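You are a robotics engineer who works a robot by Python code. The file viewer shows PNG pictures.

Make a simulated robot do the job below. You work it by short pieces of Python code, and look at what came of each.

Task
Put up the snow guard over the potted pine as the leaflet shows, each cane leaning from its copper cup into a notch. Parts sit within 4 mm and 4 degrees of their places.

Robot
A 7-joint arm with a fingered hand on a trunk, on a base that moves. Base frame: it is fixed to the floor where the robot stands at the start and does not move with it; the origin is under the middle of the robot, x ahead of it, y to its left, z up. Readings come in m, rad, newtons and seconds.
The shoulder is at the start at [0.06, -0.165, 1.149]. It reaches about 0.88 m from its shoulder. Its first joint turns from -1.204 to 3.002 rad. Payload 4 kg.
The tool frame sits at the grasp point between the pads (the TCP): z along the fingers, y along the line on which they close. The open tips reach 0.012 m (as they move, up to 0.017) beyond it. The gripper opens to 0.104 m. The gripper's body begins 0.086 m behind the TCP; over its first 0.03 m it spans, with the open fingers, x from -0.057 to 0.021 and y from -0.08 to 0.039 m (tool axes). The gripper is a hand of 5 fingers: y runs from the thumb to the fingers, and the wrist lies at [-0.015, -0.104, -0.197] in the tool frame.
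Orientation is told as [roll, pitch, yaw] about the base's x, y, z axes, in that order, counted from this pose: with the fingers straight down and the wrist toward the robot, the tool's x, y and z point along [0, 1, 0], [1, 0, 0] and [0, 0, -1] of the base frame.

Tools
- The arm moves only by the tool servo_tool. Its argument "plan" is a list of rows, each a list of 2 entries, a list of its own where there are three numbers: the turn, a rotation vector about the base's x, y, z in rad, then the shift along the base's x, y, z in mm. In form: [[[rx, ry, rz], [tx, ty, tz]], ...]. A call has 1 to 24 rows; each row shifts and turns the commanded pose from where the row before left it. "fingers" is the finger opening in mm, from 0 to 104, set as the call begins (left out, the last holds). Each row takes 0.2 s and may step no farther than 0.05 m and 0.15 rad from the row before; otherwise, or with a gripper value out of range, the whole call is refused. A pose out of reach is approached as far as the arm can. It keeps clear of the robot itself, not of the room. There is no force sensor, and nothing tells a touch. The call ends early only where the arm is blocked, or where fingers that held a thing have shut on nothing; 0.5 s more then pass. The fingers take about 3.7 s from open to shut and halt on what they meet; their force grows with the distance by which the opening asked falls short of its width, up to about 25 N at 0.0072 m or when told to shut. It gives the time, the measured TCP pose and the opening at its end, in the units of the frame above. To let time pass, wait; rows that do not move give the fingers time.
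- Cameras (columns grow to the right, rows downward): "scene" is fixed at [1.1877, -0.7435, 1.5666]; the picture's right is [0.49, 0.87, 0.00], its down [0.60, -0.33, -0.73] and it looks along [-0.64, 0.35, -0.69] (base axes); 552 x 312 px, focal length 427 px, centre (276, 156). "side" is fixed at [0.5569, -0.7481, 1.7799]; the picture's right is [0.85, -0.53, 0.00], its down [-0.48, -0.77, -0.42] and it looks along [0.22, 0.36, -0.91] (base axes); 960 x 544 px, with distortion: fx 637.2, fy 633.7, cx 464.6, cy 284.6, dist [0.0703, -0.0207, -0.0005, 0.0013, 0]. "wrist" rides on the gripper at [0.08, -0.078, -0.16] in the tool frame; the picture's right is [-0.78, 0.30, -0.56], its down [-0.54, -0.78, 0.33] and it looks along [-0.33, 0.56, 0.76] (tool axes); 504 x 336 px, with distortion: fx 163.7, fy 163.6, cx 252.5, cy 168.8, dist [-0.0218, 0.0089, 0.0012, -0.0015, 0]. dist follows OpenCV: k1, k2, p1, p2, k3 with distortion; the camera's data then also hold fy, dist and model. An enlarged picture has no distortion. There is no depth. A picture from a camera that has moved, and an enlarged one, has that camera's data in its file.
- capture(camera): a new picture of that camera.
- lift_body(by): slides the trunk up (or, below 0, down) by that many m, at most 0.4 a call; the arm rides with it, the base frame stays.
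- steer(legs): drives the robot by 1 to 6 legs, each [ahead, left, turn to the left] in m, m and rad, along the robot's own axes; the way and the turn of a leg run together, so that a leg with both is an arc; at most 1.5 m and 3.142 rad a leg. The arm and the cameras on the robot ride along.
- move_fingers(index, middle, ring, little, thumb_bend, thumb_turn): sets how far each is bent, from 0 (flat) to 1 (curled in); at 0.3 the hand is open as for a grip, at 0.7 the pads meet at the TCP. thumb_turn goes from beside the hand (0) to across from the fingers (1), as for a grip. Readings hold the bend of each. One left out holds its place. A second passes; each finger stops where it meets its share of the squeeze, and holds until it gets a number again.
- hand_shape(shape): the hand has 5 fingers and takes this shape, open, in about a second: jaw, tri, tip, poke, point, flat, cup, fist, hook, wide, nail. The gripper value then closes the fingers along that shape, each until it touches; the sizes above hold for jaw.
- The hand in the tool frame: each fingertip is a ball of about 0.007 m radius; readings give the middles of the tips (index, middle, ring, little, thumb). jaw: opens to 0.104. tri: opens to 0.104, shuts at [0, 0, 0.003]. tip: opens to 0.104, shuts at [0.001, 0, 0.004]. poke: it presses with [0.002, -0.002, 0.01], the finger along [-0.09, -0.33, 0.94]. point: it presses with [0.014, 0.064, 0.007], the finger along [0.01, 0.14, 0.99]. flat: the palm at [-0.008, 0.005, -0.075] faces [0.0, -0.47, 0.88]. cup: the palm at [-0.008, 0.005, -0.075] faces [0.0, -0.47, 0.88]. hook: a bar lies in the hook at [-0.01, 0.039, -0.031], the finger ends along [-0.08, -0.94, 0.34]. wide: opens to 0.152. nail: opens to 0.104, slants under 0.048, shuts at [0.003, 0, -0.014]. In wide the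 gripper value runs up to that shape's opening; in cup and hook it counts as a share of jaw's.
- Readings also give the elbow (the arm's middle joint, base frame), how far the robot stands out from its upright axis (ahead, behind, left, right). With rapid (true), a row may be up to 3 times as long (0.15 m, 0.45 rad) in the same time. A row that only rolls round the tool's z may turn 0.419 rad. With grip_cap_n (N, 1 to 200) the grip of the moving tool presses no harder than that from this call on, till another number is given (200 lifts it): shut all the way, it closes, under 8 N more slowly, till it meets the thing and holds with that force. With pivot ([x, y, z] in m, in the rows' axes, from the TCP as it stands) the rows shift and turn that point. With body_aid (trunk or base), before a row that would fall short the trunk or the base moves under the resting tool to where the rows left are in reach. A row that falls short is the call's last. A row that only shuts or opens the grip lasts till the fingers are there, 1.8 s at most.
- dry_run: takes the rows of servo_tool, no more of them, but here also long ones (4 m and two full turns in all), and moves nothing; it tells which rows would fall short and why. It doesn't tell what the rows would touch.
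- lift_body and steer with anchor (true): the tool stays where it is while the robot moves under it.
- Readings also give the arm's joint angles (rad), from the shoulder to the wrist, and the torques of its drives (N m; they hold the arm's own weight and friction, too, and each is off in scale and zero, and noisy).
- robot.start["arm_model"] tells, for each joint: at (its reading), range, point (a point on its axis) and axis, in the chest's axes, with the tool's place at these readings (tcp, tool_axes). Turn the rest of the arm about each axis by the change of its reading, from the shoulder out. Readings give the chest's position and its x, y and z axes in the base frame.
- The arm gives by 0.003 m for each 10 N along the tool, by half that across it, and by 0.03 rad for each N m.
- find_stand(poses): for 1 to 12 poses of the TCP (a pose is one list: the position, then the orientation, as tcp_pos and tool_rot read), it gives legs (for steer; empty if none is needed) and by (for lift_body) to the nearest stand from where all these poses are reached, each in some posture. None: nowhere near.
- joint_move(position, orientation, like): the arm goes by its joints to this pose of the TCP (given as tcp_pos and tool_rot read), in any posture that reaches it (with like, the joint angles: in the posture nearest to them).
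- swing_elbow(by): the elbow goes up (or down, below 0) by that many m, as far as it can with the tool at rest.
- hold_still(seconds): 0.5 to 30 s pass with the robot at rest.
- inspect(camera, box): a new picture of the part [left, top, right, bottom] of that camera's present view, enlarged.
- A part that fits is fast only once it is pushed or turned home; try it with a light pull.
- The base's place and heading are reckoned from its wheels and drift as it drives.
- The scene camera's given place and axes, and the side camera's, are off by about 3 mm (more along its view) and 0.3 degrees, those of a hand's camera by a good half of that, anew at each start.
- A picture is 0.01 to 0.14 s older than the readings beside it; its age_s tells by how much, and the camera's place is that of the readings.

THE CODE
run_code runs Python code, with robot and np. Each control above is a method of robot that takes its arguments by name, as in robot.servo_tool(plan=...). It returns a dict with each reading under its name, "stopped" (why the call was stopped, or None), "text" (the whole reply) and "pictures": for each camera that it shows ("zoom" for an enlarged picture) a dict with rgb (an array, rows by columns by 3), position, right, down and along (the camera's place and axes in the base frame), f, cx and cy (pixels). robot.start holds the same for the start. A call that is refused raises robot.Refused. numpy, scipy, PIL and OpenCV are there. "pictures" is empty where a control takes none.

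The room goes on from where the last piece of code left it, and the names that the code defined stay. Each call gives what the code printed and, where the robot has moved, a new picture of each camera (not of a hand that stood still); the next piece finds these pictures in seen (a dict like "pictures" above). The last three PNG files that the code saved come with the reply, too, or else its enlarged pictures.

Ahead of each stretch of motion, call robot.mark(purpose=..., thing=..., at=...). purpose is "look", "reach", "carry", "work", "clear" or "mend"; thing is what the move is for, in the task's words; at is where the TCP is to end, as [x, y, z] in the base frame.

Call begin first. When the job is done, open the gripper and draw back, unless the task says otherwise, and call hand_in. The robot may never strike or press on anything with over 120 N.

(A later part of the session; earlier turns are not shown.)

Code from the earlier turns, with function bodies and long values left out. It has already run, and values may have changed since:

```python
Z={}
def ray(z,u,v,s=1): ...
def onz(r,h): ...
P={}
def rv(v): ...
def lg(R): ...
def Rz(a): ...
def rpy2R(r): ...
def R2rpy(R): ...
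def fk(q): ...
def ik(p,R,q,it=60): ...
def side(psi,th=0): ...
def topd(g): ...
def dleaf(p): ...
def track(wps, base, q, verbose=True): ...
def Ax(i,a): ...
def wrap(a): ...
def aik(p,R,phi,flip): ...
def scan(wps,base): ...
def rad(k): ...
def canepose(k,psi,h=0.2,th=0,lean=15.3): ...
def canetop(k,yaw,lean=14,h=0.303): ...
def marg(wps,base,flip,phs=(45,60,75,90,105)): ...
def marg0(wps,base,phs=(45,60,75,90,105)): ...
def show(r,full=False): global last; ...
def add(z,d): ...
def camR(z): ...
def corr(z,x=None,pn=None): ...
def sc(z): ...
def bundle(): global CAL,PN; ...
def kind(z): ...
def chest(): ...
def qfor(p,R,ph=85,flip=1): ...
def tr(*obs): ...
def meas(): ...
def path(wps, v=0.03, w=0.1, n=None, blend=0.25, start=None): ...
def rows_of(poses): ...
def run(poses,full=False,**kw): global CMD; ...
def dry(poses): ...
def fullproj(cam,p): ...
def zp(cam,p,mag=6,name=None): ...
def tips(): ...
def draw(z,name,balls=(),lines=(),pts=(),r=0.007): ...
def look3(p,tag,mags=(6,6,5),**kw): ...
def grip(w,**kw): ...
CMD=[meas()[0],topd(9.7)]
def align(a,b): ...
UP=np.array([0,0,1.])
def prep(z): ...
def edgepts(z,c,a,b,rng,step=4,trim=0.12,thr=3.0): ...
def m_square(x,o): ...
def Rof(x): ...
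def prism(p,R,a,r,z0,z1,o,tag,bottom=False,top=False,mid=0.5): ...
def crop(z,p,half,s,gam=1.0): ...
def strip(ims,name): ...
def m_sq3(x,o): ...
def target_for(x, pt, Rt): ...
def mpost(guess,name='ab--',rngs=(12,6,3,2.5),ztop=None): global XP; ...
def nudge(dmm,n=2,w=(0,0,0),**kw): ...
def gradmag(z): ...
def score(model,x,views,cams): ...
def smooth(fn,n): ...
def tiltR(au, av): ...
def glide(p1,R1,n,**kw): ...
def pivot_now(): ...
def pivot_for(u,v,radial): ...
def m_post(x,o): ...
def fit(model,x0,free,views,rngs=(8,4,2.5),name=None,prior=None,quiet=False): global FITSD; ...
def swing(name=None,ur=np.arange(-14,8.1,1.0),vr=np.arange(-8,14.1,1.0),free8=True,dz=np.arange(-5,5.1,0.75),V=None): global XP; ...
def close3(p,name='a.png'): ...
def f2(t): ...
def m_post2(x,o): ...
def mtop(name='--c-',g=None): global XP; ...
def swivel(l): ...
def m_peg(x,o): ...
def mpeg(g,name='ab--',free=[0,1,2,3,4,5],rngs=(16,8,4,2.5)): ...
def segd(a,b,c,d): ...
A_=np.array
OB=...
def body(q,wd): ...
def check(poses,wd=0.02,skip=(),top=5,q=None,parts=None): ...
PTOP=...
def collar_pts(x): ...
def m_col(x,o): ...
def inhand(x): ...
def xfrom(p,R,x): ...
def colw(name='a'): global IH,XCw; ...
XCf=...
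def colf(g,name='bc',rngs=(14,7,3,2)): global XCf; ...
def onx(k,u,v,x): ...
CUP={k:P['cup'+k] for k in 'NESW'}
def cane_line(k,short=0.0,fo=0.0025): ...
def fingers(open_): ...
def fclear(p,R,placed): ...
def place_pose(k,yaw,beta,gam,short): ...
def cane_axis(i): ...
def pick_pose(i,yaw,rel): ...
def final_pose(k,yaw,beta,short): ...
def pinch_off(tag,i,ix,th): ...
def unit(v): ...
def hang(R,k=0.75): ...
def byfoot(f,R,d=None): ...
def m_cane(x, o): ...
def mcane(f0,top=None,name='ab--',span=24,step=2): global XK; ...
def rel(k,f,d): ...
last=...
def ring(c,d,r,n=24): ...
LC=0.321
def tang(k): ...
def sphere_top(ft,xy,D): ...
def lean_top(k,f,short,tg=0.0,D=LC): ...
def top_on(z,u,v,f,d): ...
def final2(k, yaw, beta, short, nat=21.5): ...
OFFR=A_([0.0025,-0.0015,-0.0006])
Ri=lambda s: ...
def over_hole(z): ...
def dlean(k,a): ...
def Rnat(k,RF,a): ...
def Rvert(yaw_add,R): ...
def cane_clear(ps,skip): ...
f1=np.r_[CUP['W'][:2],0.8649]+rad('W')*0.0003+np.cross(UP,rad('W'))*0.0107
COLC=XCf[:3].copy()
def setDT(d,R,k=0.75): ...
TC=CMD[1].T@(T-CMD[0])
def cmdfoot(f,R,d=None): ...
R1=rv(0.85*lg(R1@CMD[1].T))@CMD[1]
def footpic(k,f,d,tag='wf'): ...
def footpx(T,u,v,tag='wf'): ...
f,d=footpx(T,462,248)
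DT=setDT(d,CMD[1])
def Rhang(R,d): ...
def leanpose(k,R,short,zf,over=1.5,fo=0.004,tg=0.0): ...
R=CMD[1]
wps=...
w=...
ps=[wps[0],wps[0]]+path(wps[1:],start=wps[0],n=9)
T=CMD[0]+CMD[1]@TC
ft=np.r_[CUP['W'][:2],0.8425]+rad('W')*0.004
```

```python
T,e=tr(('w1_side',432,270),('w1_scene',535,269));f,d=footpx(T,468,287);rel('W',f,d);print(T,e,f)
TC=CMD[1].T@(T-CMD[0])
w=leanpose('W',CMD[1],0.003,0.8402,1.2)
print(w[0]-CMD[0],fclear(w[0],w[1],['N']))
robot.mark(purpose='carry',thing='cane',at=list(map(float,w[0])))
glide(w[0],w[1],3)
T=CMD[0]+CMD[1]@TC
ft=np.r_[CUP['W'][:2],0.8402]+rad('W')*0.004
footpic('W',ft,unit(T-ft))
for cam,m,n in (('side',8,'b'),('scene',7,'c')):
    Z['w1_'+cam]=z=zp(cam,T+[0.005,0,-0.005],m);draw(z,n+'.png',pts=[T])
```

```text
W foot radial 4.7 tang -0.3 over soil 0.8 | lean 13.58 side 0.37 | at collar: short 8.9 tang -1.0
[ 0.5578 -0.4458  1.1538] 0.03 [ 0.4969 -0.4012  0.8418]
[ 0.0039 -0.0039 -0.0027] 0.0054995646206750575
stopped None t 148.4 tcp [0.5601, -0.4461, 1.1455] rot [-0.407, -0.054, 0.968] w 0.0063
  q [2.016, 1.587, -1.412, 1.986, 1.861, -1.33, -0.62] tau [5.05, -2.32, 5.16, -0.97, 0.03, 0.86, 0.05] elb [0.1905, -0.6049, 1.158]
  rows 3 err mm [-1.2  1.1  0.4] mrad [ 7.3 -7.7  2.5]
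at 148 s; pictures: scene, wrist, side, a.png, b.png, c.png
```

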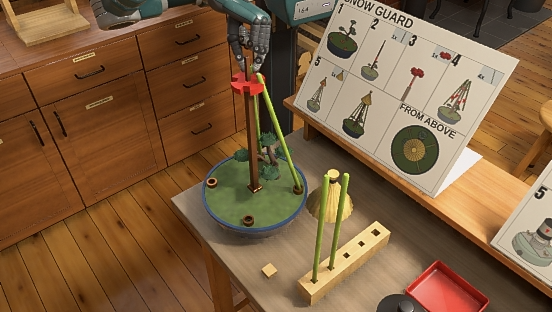

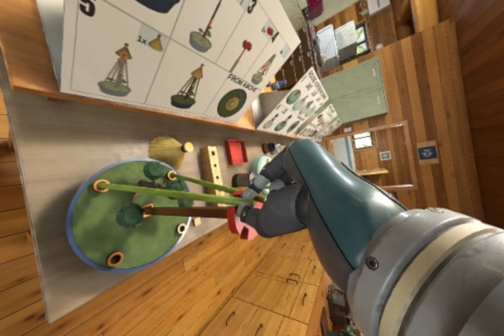

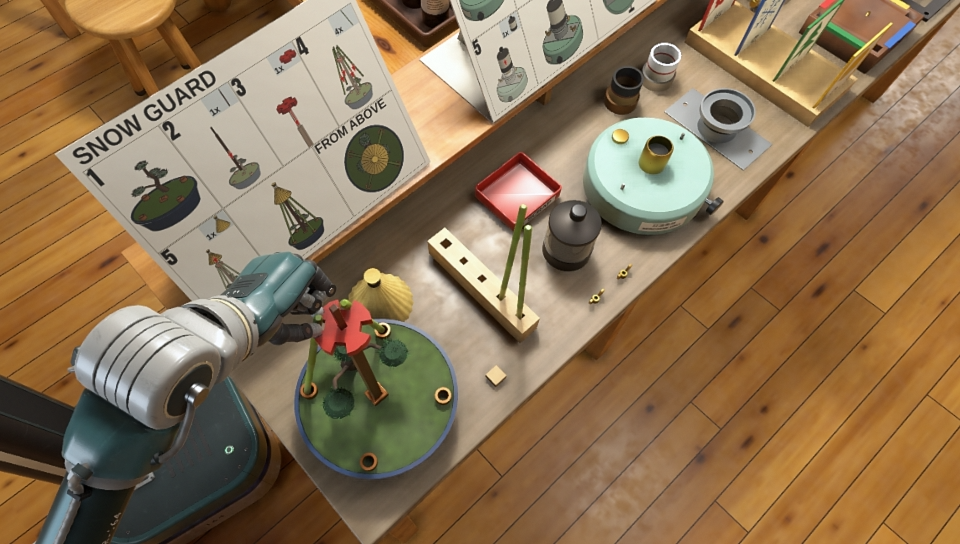

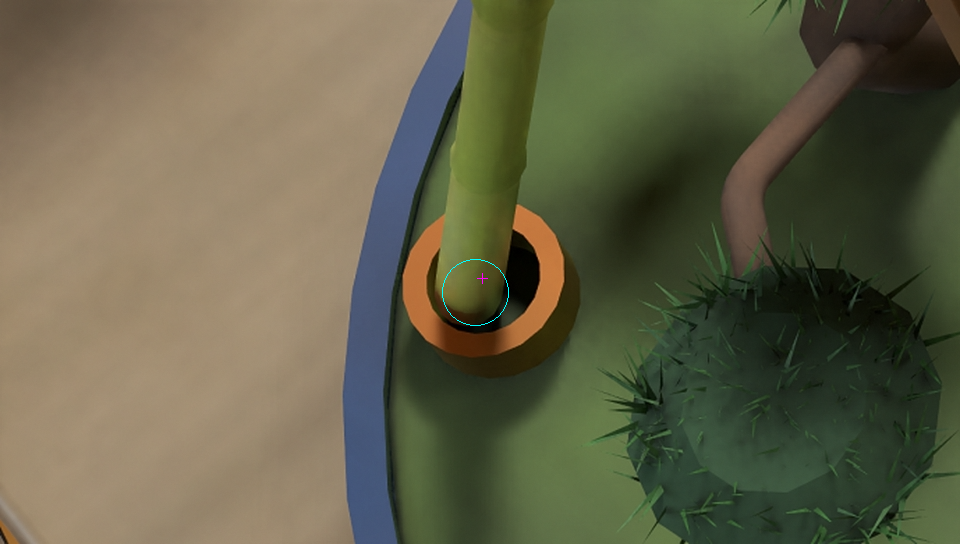

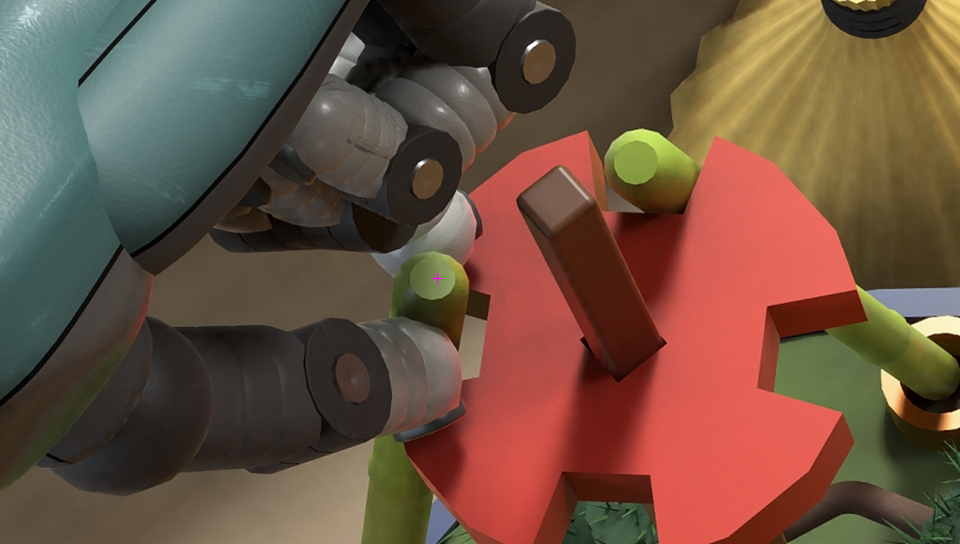

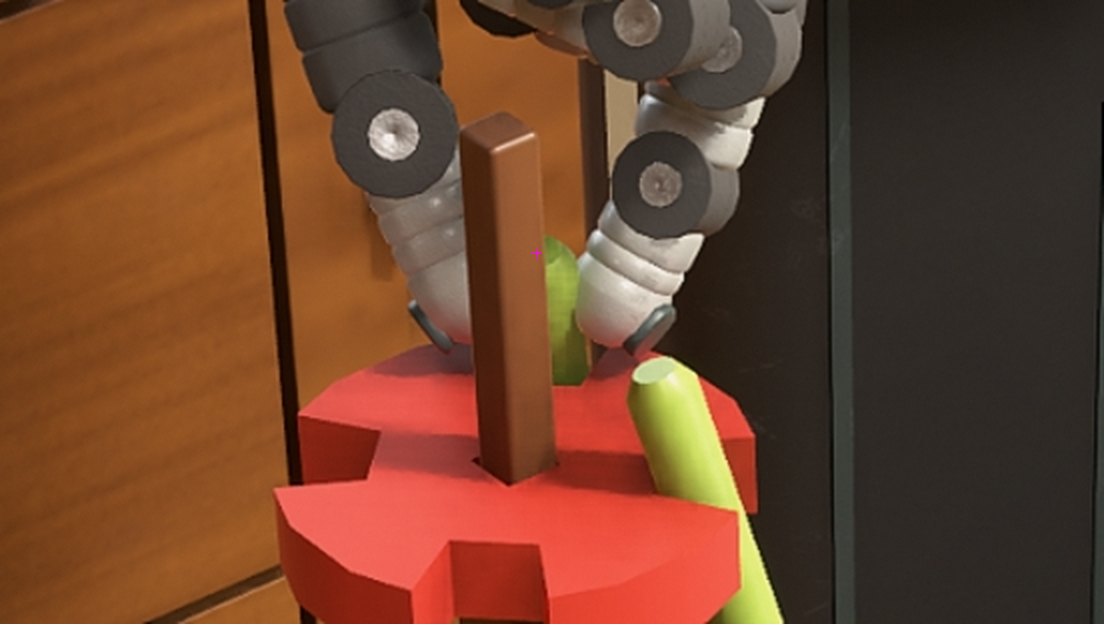

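```python
fW,dW=cane_line('W',0,0.004);OB['c2']=(fW,fW+dW*LC,0.005)
for k,yaws,betas,pl in (('S',(-40,-35,-28,-20,-10),(-10,-5,0,8,15),['N','W']),('E',(40,48,55,62),(-8,0,8,15),['N','W','S'])):
  for yaw in yaws:
    s=''
    for beta in betas:
        p,R,rl,g0,dl=final2(k,yaw,beta,0.003)
        s+=' | b%d rel %.0f g %.1f cl %.1f'%(beta,rl,g0,1000*fclear(p,R,pl))
    print(k,yaw,s)
```

```text
S -40  | b-10 rel 31 g -2.3 cl 9.2 | b-5 rel 26 g -2.2 cl 9.1 | b0 rel 21 g -2.1 cl 8.7 | b8 rel 13 g -2.0 cl 7.7 | b15 rel 6 g -1.9 cl 5.3
S -35  | b-10 rel 31 g -0.1 cl 10.9 | b-5 rel 26 g -0.1 cl 10.8 | b0 rel 21 g -0.1 cl 10.5 | b8 rel 13 g -0.1 cl 9.6 | b15 rel 6 g -0.1 cl 7.2
S -28  | b-10 rel 31 g 2.9 cl 11.8 | b-5 rel 26 g 2.7 cl 11.9 | b0 rel 21 g 2.6 cl 12.0 | b8 rel 13 g 2.5 cl 11.9 | b15 rel 6 g 2.5 cl 9.7
S -20  | b-10 rel 31 g 6.2 cl 10.3 | b-5 rel 26 g 5.9 cl 10.4 | b0 rel 21 g 5.7 cl 10.6 | b8 rel 13 g 5.5 cl 10.8 | b15 rel 6 g 5.4 cl 9.9
S -10  | b-10 rel 29 g 10.1 cl 8.3 | b-5 rel 24 g 9.7 cl 8.6 | b0 rel 19 g 9.3 cl 8.8 | b8 rel 12 g 9.0 cl 8.7 | b15 rel 5 g 8.8 cl 7.9
E 40  | b-8 rel 29 g -6.3 cl 5.8 | b0 rel 21 g -5.9 cl 5.0 | b8 rel 13 g -5.7 cl 2.9 | b15 rel 6 g -5.6 cl 0.8
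E 48  | b-8 rel 29 g -3.1 cl 8.8 | b0 rel 21 g -2.9 cl 8.3 | b8 rel 13 g -2.8 cl 6.3 | b15 rel 6 g -2.7 cl 3.9
E 55  | b-8 rel 29 g -0.1 cl 11.2 | b0 rel 21 g -0.1 cl 9.9 | b8 rel 13 g -0.1 cl 8.4 | b15 rel 6 g -0.1 cl 6.6
E 62  | b-8 rel 29 g 2.8 cl 8.6 | b0 rel 21 g 2.6 cl 7.3 | b8 rel 13 g 2.5 cl 5.8 | b15 rel 6 g 2.5 cl 4.4
at 148 s; pictures: none, as the robot has not moved
```

```python
pS,RS,relS,_,_=final2('S',-30,5,0.003);pE,RE,relE,_,_=final2('E',55,5,0.003);print(relS,relE)
p0,R0=CMD[0].copy(),CMD[1].copy()
def to_rack(p0,R0,k,pp,Rp,dp):
    Ri=lambda s:rv(s*lg(Rp@R0.T))@R0
    return [(p0+rad(k)*0.002+[0,0,0.03],R0),(np.r_[p0[:2]+rad(k)[:2]*0.002,1.228],Ri(0.12)),(A_([0.68,-0.455,1.232]),Ri(0.55)),(pp+dp*0.06,Rp),(pp,Rp)]
for yaw in (-30,-15,0,15):
    pp,Rp,dp=pick_pose(4,yaw,relS);print('yaw',yaw)
    ps=path(to_rack(p0,R0,'W',pp,Rp,dp),v=0.03,w=0.1,blend=0.35)
    q=check(ps[3:],skip=('c4',),top=3)
    ps2=path([(pp+[0,0,0.11],Rp),(A_([0.62,-0.58,1.22]),RS),(A_([0.55,-0.51,1.18]),RS),(pS,RS)],start=(pp,Rp))
    q=check(ps2,skip=('c4','collar'),q=q,top=3)
for yaw in (0,20,40,55):
    pp,Rp,dp=pick_pose(3,yaw,relE);print('E yaw',yaw)
    ps=path(to_rack(pS,RS,'S',pp,Rp,dp),v=0.03,w=0.1,blend=0.35,start=(pS,RS))
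    q2=check(ps[3:],skip=('c4','c3'),top=3,q=q)
    ps2=path([(pp+[0,0,0.11],Rp),(A_([0.64,-0.5,1.18]),RE),(pE,RE)],start=(pp,Rp))
    check(ps2,skip=('c4','c3','collar'),q=q2,top=3)
```

```text
16.42645380133821 16.499628215854962
yaw -30
rows 18 margin (0.23, 6, 0) q end [ 1.8   0.77 -1.48  0.87  1.43 -1.51  1.66] elbow [ 0.431 -0.488  1.207]
[((0.007, 17), ('fore', 'post')), ((0.018, 16), ('thumb', 'c3')), ((0.019, 16), ('index', 'c3'))]
ik fails at 11
ik fails at 12
ik fails at 13
ik fails at 14
ik fails at 15
rows 19 margin (0.0, 6, 11) q end [ 2.6   1.23 -2.15  1.79  1.58 -1.94  1.92] elbow [ 0.256 -0.58   1.251]
[((0.005, 18), ('knuck', 'post')), ((0.007, 18), ('index', 'post')), ((0.009, 18), ('thumb', 'c2'))]
yaw -15
rows 16 margin (0.23, 6, 0) q end [ 1.8   0.72 -1.46  0.71  1.51 -1.5   1.3 ] elbow [ 0.442 -0.474  1.21 ]
[((0.006, 15), ('fore', 'post')), ((0.014, 14), ('index', 'c3')), ((0.021, 14), ('thumb', 'c3'))]
ik fails at 12
ik fails at 13
ik fails at 14
ik fails at 15
rows 19 margin (0.0, 6, 11) q end [ 2.6   1.23 -2.15  1.79  1.58 -1.94  1.92] elbow [ 0.256 -0.58   1.251]
[((0.005, 18), ('knuck', 'post')), ((0.007, 18), ('index', 'post')), ((0.009, 18), ('thumb', 'c2'))]
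yaw 0
ik fails at 10
ik fails at 12
ik fails at 13
rows 14 margin (0.0, 2, 12) q end [ 1.95 -0.4  -1.5   0.03  1.54 -1.6  -1.02] elbow [ 0.464 -0.114  1.262]
[((-0.009, 12), ('upper', 'leaf')), ((-0.008, 12), ('thumb', 'leaf')), ((0.018, 11), ('index', 'c3'))]
ik fails at 0
ik fails at 1
ik fails at 2
ik fails at 3
ik fails at 4
ik fails at 5
ik fails at 6
ik fails at 7
ik fails at 8
ik fails at 9
ik fails at 10
ik fails at 11
ik fails at 12
ik fails at 13
ik fails at 14
ik fails at 15
ik fails at 16
ik fails at 17
ik fails at 18
rows 19 margin (0.0, 2, 0) q end [ 1.36 -0.4  -1.35  0.03  1.83 -2.01 -3.  ] elbow [ 0.481 -0.114  1.087]
[((-0.056, 11), ('upper', 'leaf')), ((-0.03, 11), ('fore', 'leaf')), ((-0.009, 1), ('thumb', 'leaf'))]
yaw 15
ik fails at 8
ik fails at 9
ik fails at 10
ik fails at 11
ik fails at 12
rows 13 margin (0.15, 4, 8) q end [ 1.79  0.56 -1.36  0.33  1.56 -1.6   0.58] elbow [ 0.47  -0.43   1.216]
[((-0.003, 12), ('index', 'c3')), ((-0.002, 12), ('fore', 'post')), ((0.023, 1), ('thumb', 'post'))]
ik fails at 0
ik fails at 1
ik fails at 2
ik fails at 3
ik fails at 4
ik fails at 5
ik fails at 10
ik fails at 11
ik fails at 12
ik fails at 13
ik fails at 14
ik fails at 15
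rows 19 margin (0.0, 6, 10) q end [ 2.6   1.24 -2.14  1.79  1.58 -1.94  1.92] elbow [ 0.256 -0.58   1.251]
[((0.002, 0), ('index', 'c3')), ((0.004, 0), ('fore', 'post')), ((0.005, 18), ('knuck', 'post'))]
E yaw 0
ik fails at 9
ik fails at 10
ik fails at 11
ik fails at 12
ik fails at 13
rows 14 margin (0.0, 4, 9) q end [ 1.83  0.38 -2.07  0.03  2.24 -1.59  0.74] elbow [ 0.495 -0.373  1.22 ]
[((0.014, 13), ('fore', 'post')), ((0.025, 1), ('thumb', 'post')), ((0.029, 0), ('index', 'post'))]
ik fails at 0
ik fails at 1
ik fails at 2
ik fails at 3
ik fails at 4
ik fails at 5
ik fails at 6
ik fails at 7
ik fails at 8
ik fails at 9
ik fails at 10
rows 18 margin (0.0, 2, 8) q end [ 1.75  1.26 -1.14  1.55  1.63 -1.79  0.36] elbow [ 0.298 -0.583  1.177]
[((0.002, 17), ('index', 'c1')), ((0.002, 17), ('knuck', 'post')), ((0.004, 17), ('index', 'post'))]
E yaw 20
ik fails at 8
ik fails at 9
ik fails at 10
ik fails at 11
ik fails at 12
ik fails at 13
rows 14 margin (0.0, 4, 8) q end [ 1.82  0.38 -2.03  0.03  2.31 -1.65  0.4 ] elbow [ 0.495 -0.376  1.216]
[((0.007, 13), ('fore', 'post')), ((0.025, 1), ('thumb', 'post')), ((0.029, 0), ('index', 'post'))]
ik fails at 0
ik fails at 1
ik fails at 2
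ik fails at 3
ik fails at 4
ik fails at 5
ik fails at 6
ik fails at 7
ik fails at 8
ik fails at 9
ik fails at 10
ik fails at 11
ik fails at 12
rows 15 margin (0.0, 1, 7) q end [-1.15  1.86  1.7   1.55  1.7  -1.71  0.35] elbow [ 0.286 -0.585  1.197]
[((-0.053, 10), ('fore', 'post')), ((-0.053, 11), ('fore', 'c1')), ((-0.034, 11), ('fore', 'c2'))]
E yaw 40
ik fails at 8
ik fails at 9
ik fails at 10
ik fails at 11
ik fails at 12
ik fails at 13
ik fails at 14
rows 15 margin (0.02, 6, 0) q end [ 1.86  0.52 -1.89  0.33  2.23 -1.64  0.21] elbow [ 0.475 -0.416  1.227]
[((0.002, 14), ('fore', 'post')), ((0.026, 1), ('thumb', 'post')), ((0.028, 0), ('index', 'post'))]
ik fails at 0
ik fails at 1
ik fails at 2
ik fails at 3
ik fails at 4
ik fails at 5
ik fails at 6
ik fails at 7
ik fails at 8
ik fails at 9
ik fails at 10
ik fails at 11
ik fails at 12
ik fails at 13
ik fails at 14
rows 15 margin (0.0, 1, 13) q end [ 2.97  0.45  2.57  1.59  2.86 -1.   -0.35] elbow [ 0.25  -0.423  1.44 ]
[((-0.044, 11), ('fore', 'c1')), ((-0.032, 10), ('fore', 'post')), ((-0.027, 11), ('fore', 'c2'))]
E yaw 55
ik fails at 9
ik fails at 10
ik fails at 11
ik fails at 12
ik fails at 13
ik fails at 14
ik fails at 15
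ik fails at 16
rows 17 margin (0.02, 6, 0) q end [ 1.84  0.51 -1.74  0.33  2.11 -1.73  0.  ] elbow [ 0.477 -0.413  1.224]
[((0.002, 16), ('fore', 'post')), ((0.026, 2), ('thumb', 'post')), ((0.027, 0), ('index', 'post'))]
ik fails at 0
ik fails at 1
ik fails at 2
ik fails at 3
ik fails at 4
ik fails at 5
ik fails at 6
ik fails at 7
rows 15 margin (0.15, 6, 4) q end [ 2.12  1.28 -1.61  1.55  1.74 -1.67  0.34] elbow [ 0.28  -0.585  1.207]
[((0.002, 14), ('index', 'c1')), ((0.002, 14), ('knuck', 'post')), ((0.004, 14), ('index', 'post'))]
at 148 s; pictures: none, as the robot has not moved
```

```python
def tryS(i,k,ypick,yaw,beta):
    pF,RF,rl,_,_=final2(k,yaw,beta,0.003);pp,Rp,dp=pick_pose(i,ypick,rl)
    Ru=align(dp,UP)@Rp;hb=P['c%db'%i]
    Rin_=align(dlean(k,21.5),dlean(k,13))@RF
    mid=A_([0.66,-0.58,1.21]) if k=='S' else A_([0.72,-0.5,1.2])
    wps=to_rack(p0,R0,'W',pp,Rp,dp)+[(np.r_[hb[:2],1.17],Ru),(mid,rv(0.5*lg(Rin_@Ru.T))@Ru),(pF+rad(k)*0.024+[0,0,0.03],Rin_),(pF,RF),(pF+[0,0,0.08],RF)]
    t=dry(wps);print(i,k,ypick,yaw,beta,'rel %.0f'%rl)
    return t
for a in [(4,'S',-28,-28,12),(4,'S',-15,-28,15),(4,'S',-30,-30,5),(3,'S',-28,-28,12),(4,'E',0,55,12),(4,'E',-25,55,12),(3,'E',0,55,12),(3,'E',-25,55,12)]:
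    t=tryS(*a)
    if 'every row' not in t: print(t[:500])
```

```text
10 every row is in reach
4 S -28 -28 12 rel 9
10 every row is in reach
4 S -15 -28 15 rel 6
10 every row is in reach
4 S -30 -30 5 rel 16
10 every row is in reach
3 S -28 -28 12 rel 9
10 every row is in reach
4 E 0 55 12 rel 9
10 every row is in reach
4 E -25 55 12 rel 9
10 every row is in reach
3 E 0 55 12 rel 9
10 every row is in reach
3 E -25 55 12 rel 9
at 148 s; pictures: scene, wrist, side
```

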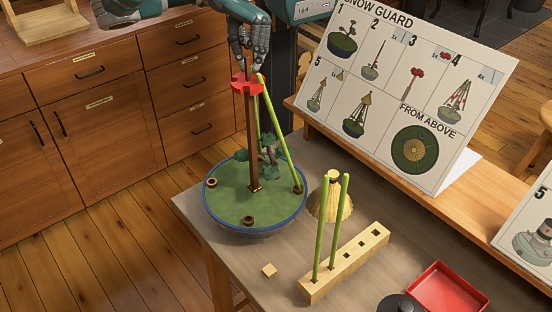

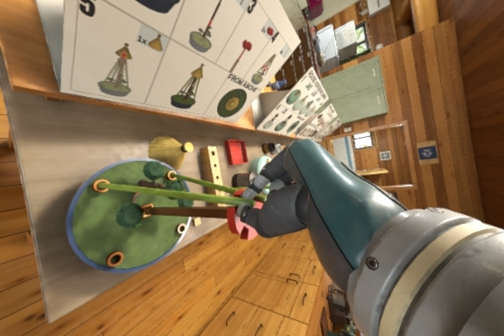

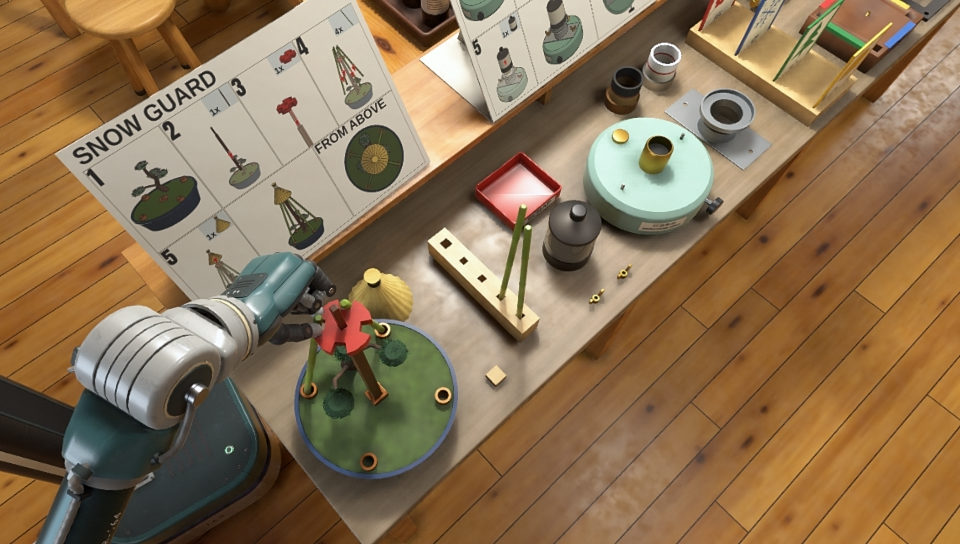

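```python
print(last['trunk travel left (down, up)'])
def forecl(q,dz=0):
    tb,Rb=chest();p,R,ps,ax=fk(q);ps=ps@Rb.T+tb+[0,0,dz];a=Rb@ax[4]
    return ps[3],ps[4],ps[5],a,segd(ps[3],ps[5],COLC,PTOP),segd(ps[4]-a*0.3,ps[4]+a*0.3,COLC,PTOP)
print(forecl(A_([1.855,0.801,-1.684,1.52,0.876,-1.257,0.255])))
for dz in (0,0.08):
  for (i,k,ypick,yaw,beta) in [(4,'S',-28,-28,12),(3,'E',-10,55,12)]:
    pF,RF,rl,_,_=final2(k,yaw,beta,0.003);pp,Rp,dp=pick_pose(i,ypick,rl)
    tb,Rb=chest();q=np.array(last['joint angles'])
    for p,R in path(to_rack(p0,R0,'W',pp,Rp,dp)): q,ok=ik(Rb.T@(p-tb-[0,0,dz]),Rb.T@R,q)
    print(dz,i,ok,q.round(2),forecl(q,dz))
```

```text
[-0.644, 0.266]
(array([ 0.4222, -0.495 ,  1.2149]), array([ 0.5116, -0.4432,  1.2291]), array([ 0.675 , -0.3012,  1.2512]), array([0.7507, 0.6528, 0.1014]), np.float64(0.08608989014451707), np.float64(0.07877684375290527))
0 4 True [ 1.81  0.71 -1.49  0.81  1.35 -1.57  1.6 ] (array([ 0.4439, -0.4703,  1.2135]), array([ 0.5434, -0.48  ,  1.2432]), array([ 0.7502, -0.4584,  1.3075]), array([0.9501, 0.0994, 0.2956]), np.float64(0.07158633504861396), np.float64(0.07279113556861824))
0 3 False [ 2.33 -0.4  -1.21  0.03  1.72 -1.27 -2.52] (array([ 0.3979, -0.1146,  1.3626]), array([ 0.475 , -0.0886,  1.4279]), array([0.6164, 0.0026, 1.5659]), array([0.6498, 0.4192, 0.6341]), np.float64(0.43185099895311907), np.float64(0.389568473370795))
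0.08 4 True [ 1.7   0.78 -1.53  0.94  1.36 -1.44  1.69] (array([ 0.4347, -0.4893,  1.2592]), array([ 0.5378, -0.4928,  1.2747]), array([ 0.7502, -0.4584,  1.3075]), array([0.9758, 0.1582, 0.1511]), np.float64(0.10059865431981756), np.float64(0.10273933661038316))
0.08 3 True [ 1.69  0.62 -1.52  0.63  1.52 -1.45  1.22] (array([ 0.4663, -0.4468,  1.2629]), array([ 0.5677, -0.4664,  1.2778]), array([ 0.7828, -0.4656,  1.3113]), array([0.9881, 0.0036, 0.1539]), np.float64(0.09846017029703813), np.float64(0.09772905879072104))
at 148 s; pictures: none, as the robot has not moved
```

```python
robot.mark(purpose='clear',thing='cane',at=list(map(float,p0+[0,0,0.084])))
run([(p0+[0,0,z],R0) for z in (0.0002,0.0012,0.004)],1,fingers=22)
fW,dW=cane_line('W',0,0.004);T=fW+dW*LC-[0,0,0.0015]
footpic('W',ft,unit(T-ft))
for cam,m,n in (('side',8,'b'),('scene',7,'c')):
    Z['w1_'+cam]=z=zp(cam,T+[0.005,0,-0.005],m);draw(z,n+'.png',pts=[T])
```

```text
stopped None t 150.3 tcp [0.5596, -0.4473, 1.149] rot [-0.404, -0.051, 0.969] w 0.0217
  q [2.019, 1.58, -1.405, 1.979, 1.862, -1.339, -0.62] tau [5.68, -2.98, 5.34, -1.49, 0.05, 0.94, 0.03] elb [0.1953, -0.6031, 1.162]
  tips [[0.0002, 0.0183, 0.0047], [-0.0081, -0.0032, -0.0482], [-0.0259, -0.0072, -0.0545], [-0.0366, -0.0065, -0.0635], [0.0, -0.0185, 0.0033]] bend [0.6, 0.94, 0.95, 0.97, 0.61, 1.0] base [0.1196, -0.0983, -0.002] chest [0.1224, -0.1035, 1.147] [[1.0, -0.0018, -0.0011], [0.0018, 1.0, 0.0039], [0.0011, -0.0039, 1.0]]
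  rows 3 err mm [-1.7 -0.1 -0.1] mrad [ 6.5 -3.5  3.6]
at 150 s; pictures: scene, wrist, side, a.png, b.png, c.png
```

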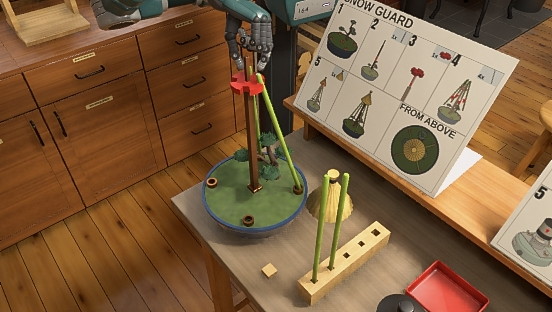

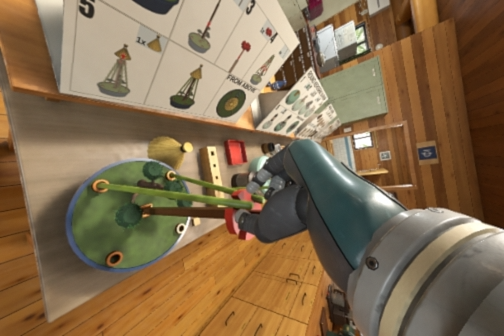

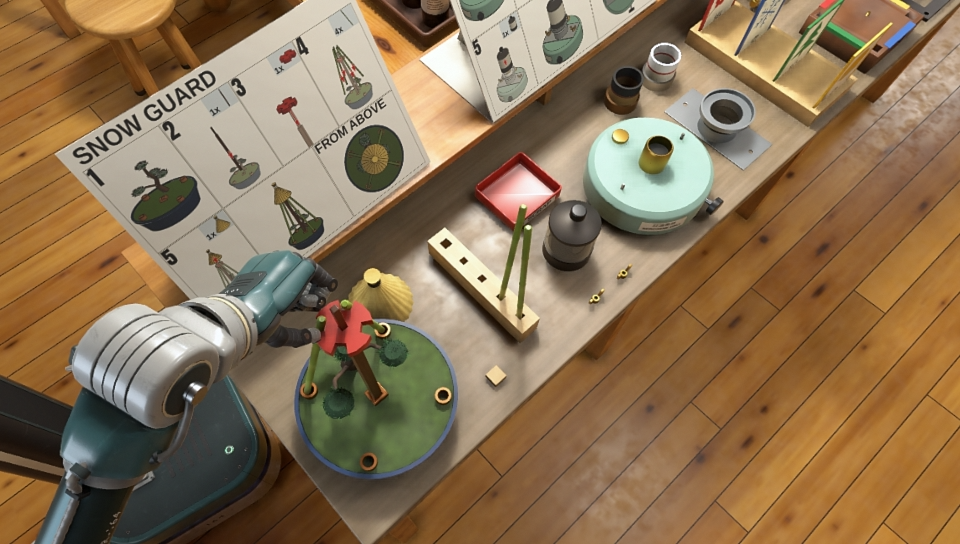

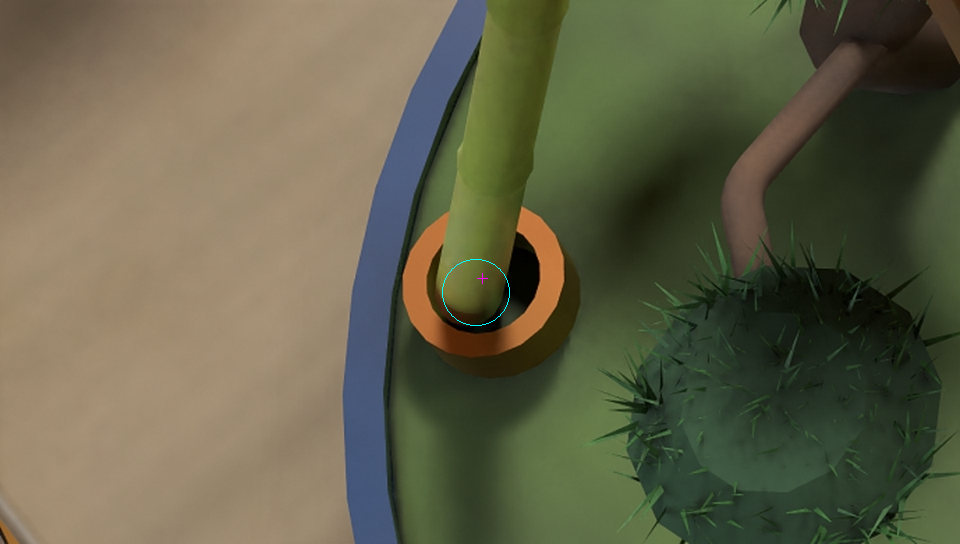

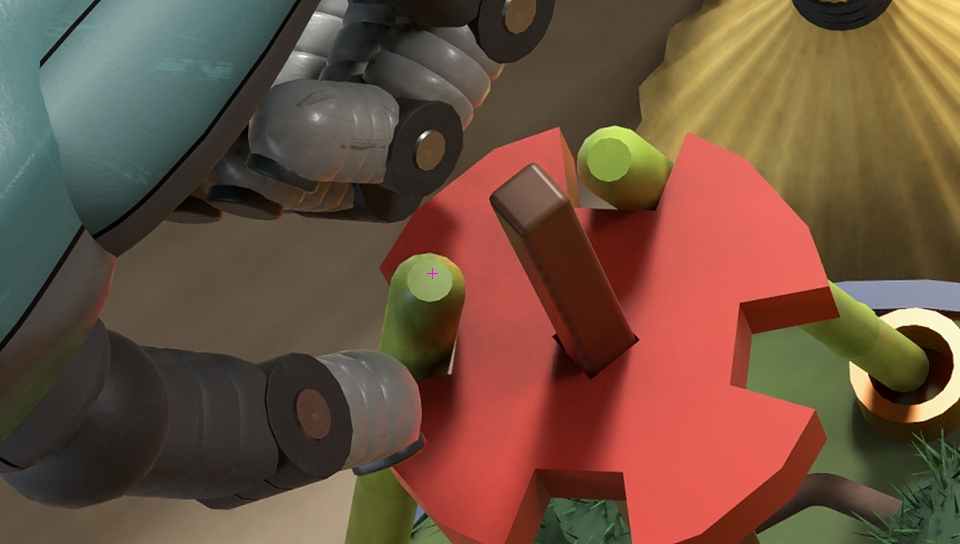

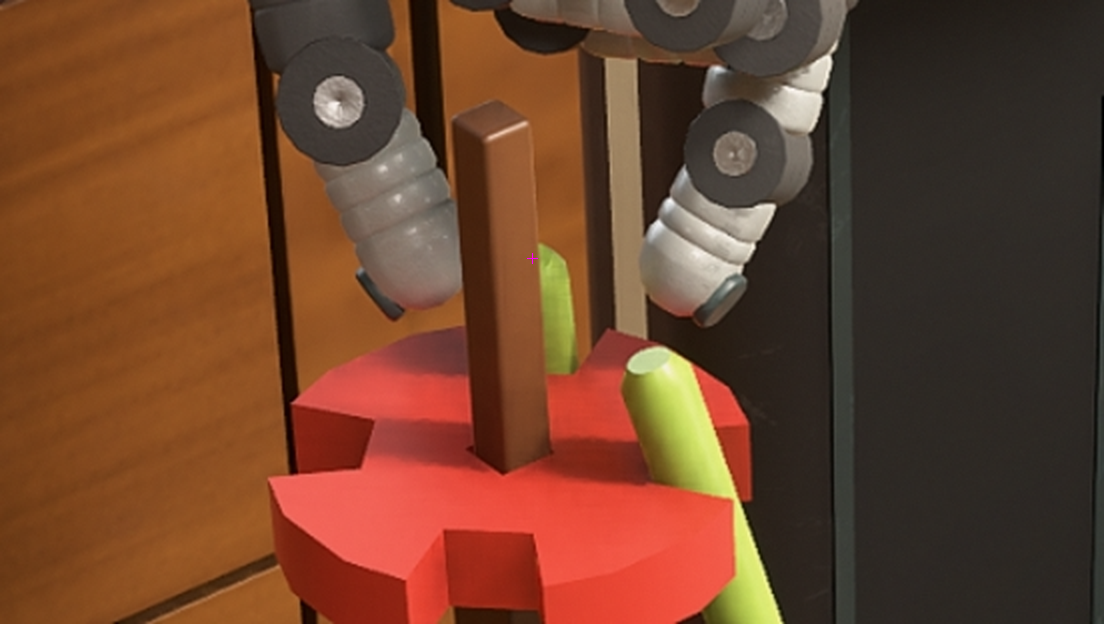

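```python
r=robot.lift_body(by=0.08);show(r,1);print(r['text'][:400])
CMD[0]=CMD[0]+[0,0,0.08];print(meas()[0]-CMD[0])
p0,R0=CMD[0].copy(),CMD[1].copy()
pS,RS,relS,_,_=final2('S',-30,10,0.003);print(relS)
for cam,m,n in (('side',7,'a'),('scene',7,'b')):
    Z['r_'+cam]=z=zp(cam,(P['c3top']+P['c4top'])/2,m);draw(z,n+'.png',pts=[P['c3top'],P['c4top']])
pp,Rp,dp=pick_pose(4,-26,relS);pp=pp+OFFR
Ri=lambda s:rv(s*lg(Rp@R0.T))@R0
ps=path([(A_([0.68,-0.452,1.225]),Ri(0.5)),(pp+dp*0.06,Rp),(pp,Rp)],v=0.025,w=0.1,blend=0.4)
check(ps,skip=('c4',));t=dry(ps)
```

```text
stopped None t 151.9 tcp [0.5595, -0.4467, 1.2286] rot [-0.404, -0.051, 0.969] w 0.0217
  q [2.028, 1.581, -1.415, 1.981, 1.862, -1.339, -0.62] tau [5.87, -3.22, 5.57, -1.7, 0.12, 0.89, 0.11] elb [0.1955, -0.6058, 1.2384]
  tips [[0.0002, 0.0183, 0.0047], [-0.0088, -0.0043, -0.0465], [-0.0259, -0.0072, -0.0545], [-0.0356, -0.0076, -0.0624], [0.0, -0.0185, 0.0033]] bend [0.6, 0.93, 0.95, 0.96, 0.61, 1.0] base [0.1196, -0.0983, -0.002] chest [0.1224, -0.1034, 1.2283] [[1.0, -0.0018, -0.0012], [0.0018, 1.0, 0.0041], [0.0012, -0.0041, 1.0]]
time: 151.9
tcp_pos: [0.5595, -0.4467, 1.2286]
tool_rot: [-0.404, -0.051, 0.969]
grip_width: 0.0217
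shape: tip
bend: [0.6, 0.93, 0.95, 0.96, 0.61, 1.0]
fingertips: [[0.0002, 0.0183, 0.0047], [-0.0088, -0.0043, -0.0465], [-0.0259, -0.0072, -0.0545], [-0.0356, -0.0076, -0.0624], [0.0, -0.0185, 0.0033]]
joint angles: [2.028, 1.581, -1.415, 1.981, 1.862, -1.339, -0.62]
joint torques: [5.87, -3.22, 5.5
[-0.0018  0.0005 -0.0005]
11.428855813630575
rows 19 margin (0.43, 6, 3) q end [ 1.7   0.79 -1.55  0.92  1.41 -1.39  1.63] elbow [ 0.433 -0.491  1.261]
[((0.018, 17), ('thumb', 'c3')), ((0.019, 17), ('index', 'c3')), ((0.02, 2), ('thumb', 'post')), ((0.032, 1), ('index', 'post')), ((0.036, 18), ('fore', 'post'))]
19 every row is in reach
at 152 s; pictures: scene, wrist, side, a.png, b.png
```

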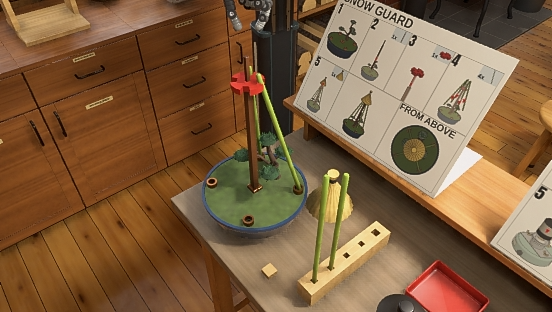

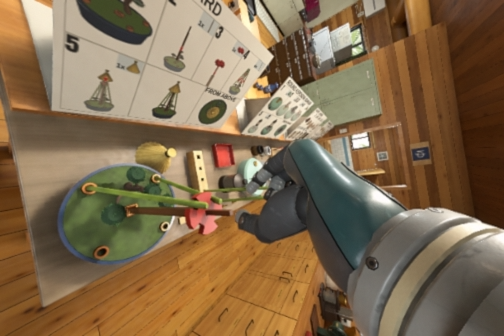

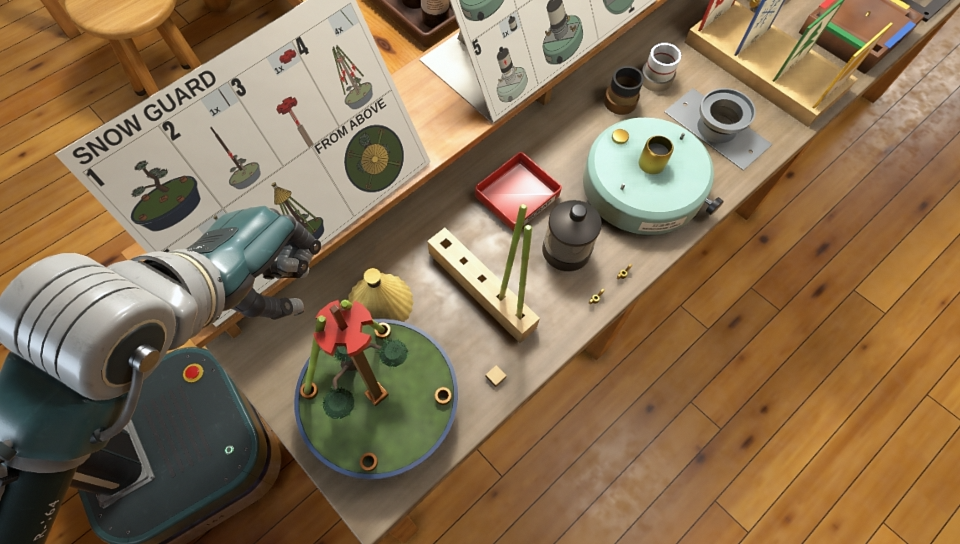

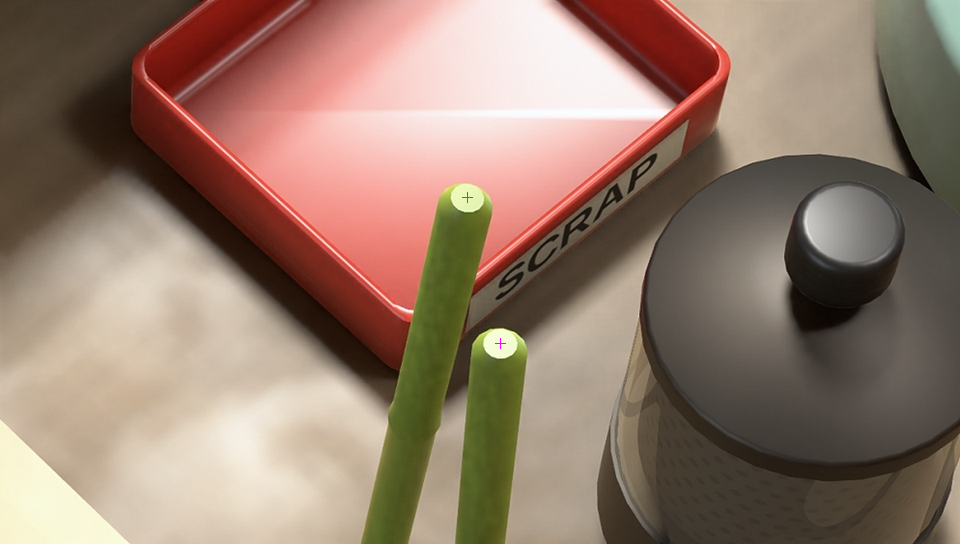

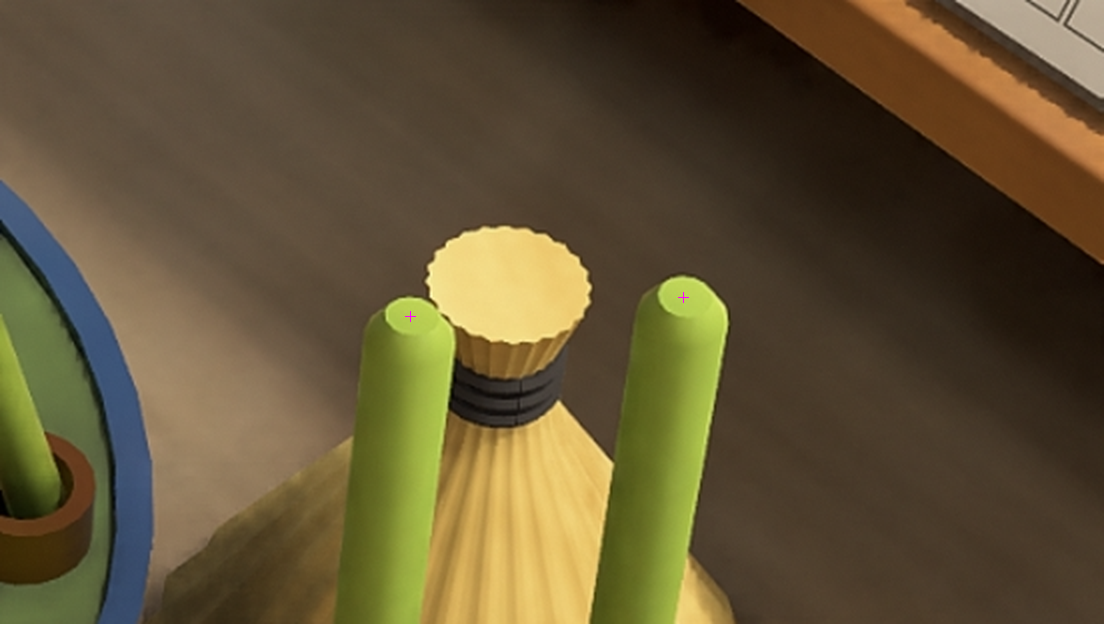

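```python
robot.mark(purpose='reach',thing='cane',at=list(map(float,pp)))
run(ps,1)
look3(P['c4top'],'p4',mags=(9,8,4),balls=tips()[[0,4]],pts=[P['c4top']])
```

```text
stopped None t 156.1 tcp [0.8332, -0.4585, 1.0982] rot [0.187, -0.048, -0.452] w 0.0217
  q [1.765, 0.937, -1.707, 1.248, 1.269, -1.016, 0.92] tau [16.1, 1.02, 6.32, -0.77, -0.31, 0.87, -0.03] elb [0.391, -0.5281, 1.2663]
  tips [[0.0002, 0.0183, 0.0047], [-0.0088, -0.0043, -0.0465], [-0.0259, -0.0072, -0.0545], [-0.0356, -0.0076, -0.0624], [0.0, -0.0185, 0.0033]] bend [0.6, 0.93, 0.95, 0.96, 0.61, 1.0] base [0.1196, -0.0983, -0.002] chest [0.1245, -0.1034, 1.2278] [[1.0, -0.0018, -0.0029], [0.0018, 1.0, 0.0035], [0.0029, -0.0035, 1.0]]
  rows 19 err mm [-1.5  0.3 -0.5] mrad [-1.4 -2.9  1.5]
at 156 s; pictures: scene, wrist, side, a.png, b.png, c.png
```

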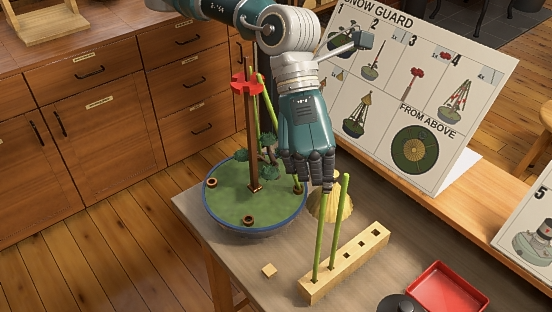

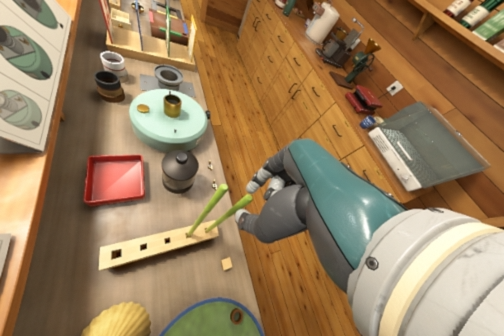

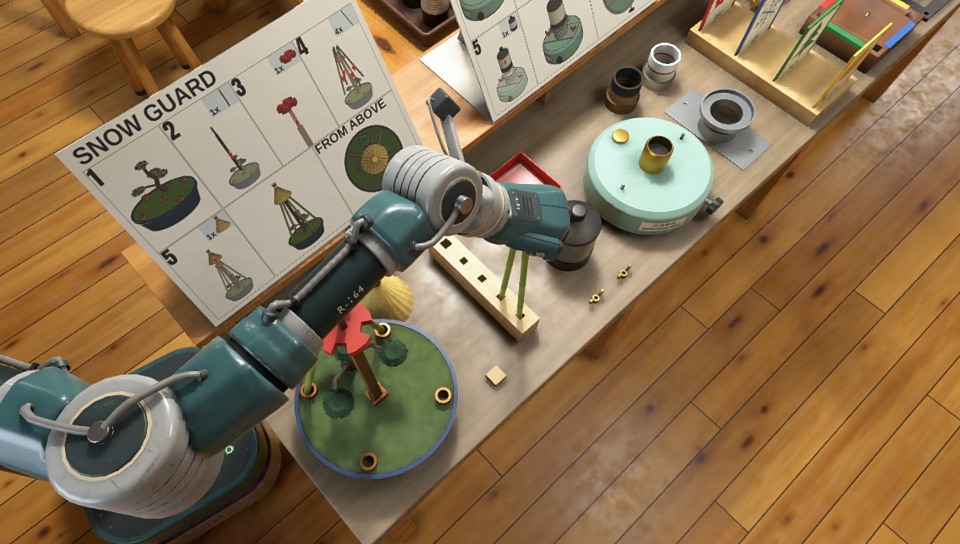

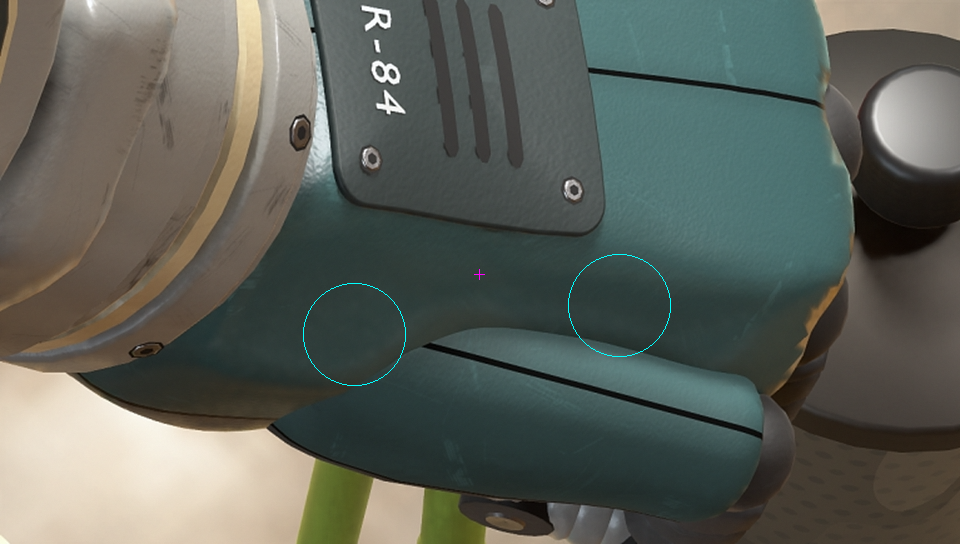

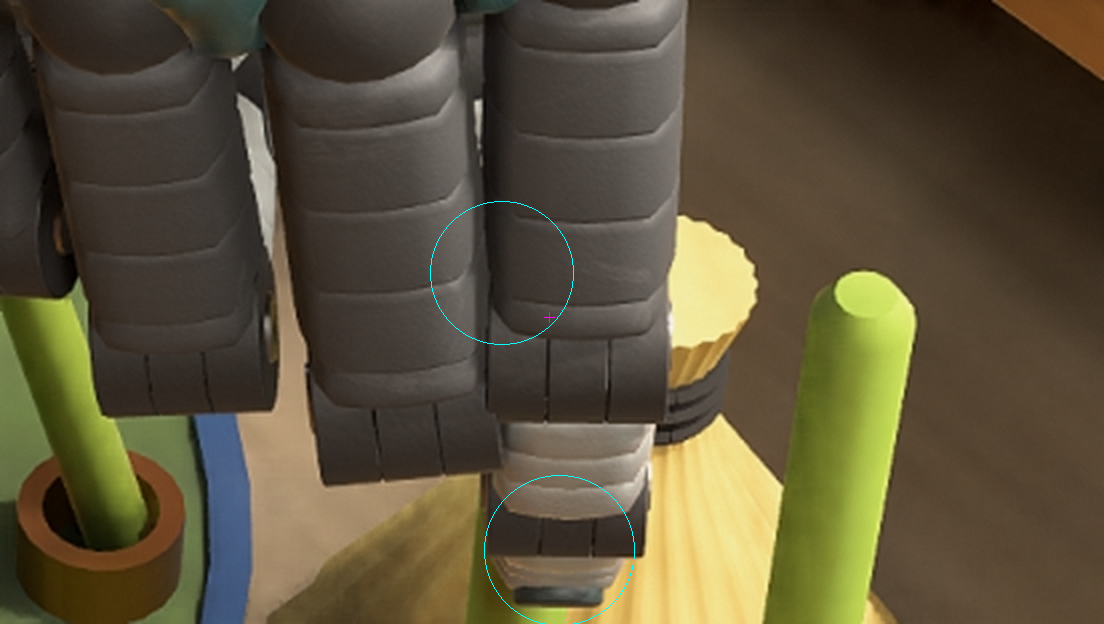

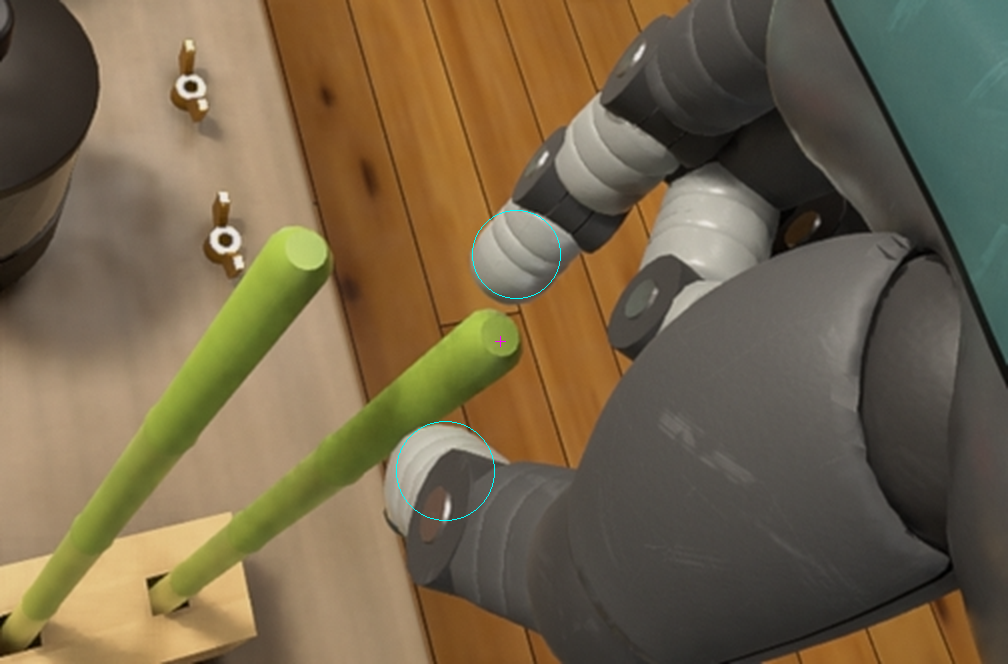

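```python
p,R=meas();y=R[:,1];l=unit(np.cross(y,-dp));T=P['c4top']
for n,q in zip(('index','thumb'),tips()[[0,4]]): print(n,'lateral %.1f along y %.1f below top %.1f'%((q-T)@l*1000,(q-T)@y*1000,-(q-T)@dp*1000))
q=p+R@A_([0.0005,-0.001,0.003]);print('shut lateral %.1f below %.1f'%((q-T)@l*1000,-(q-T)@dp*1000))
print(tr(('p4_scene',560,535),('p4_wrist',516,258)),tips()[0])
z=zp('wrist',T,7);Z['p4w']=z;draw(z,'c.png',balls=tips()[[0,4]],pts=[T])
z=zp('scene',T-[0,0,0.02],7);draw(z,'b.png',balls=tips()[[0,4]],pts=[T],lines=[(T,T-dp*0.08)])
```

```text
index lateral -0.9 along y 19.7 below top 11.4
thumb lateral -1.3 along y -17.1 below top 10.2
shut lateral -0.9 below 9.7
(array([ 0.8494, -0.465 ,  1.0954]), np.float64(0.01)) [ 0.8503 -0.4656  1.0945]
at 156 s; pictures: c.png, b.png
```

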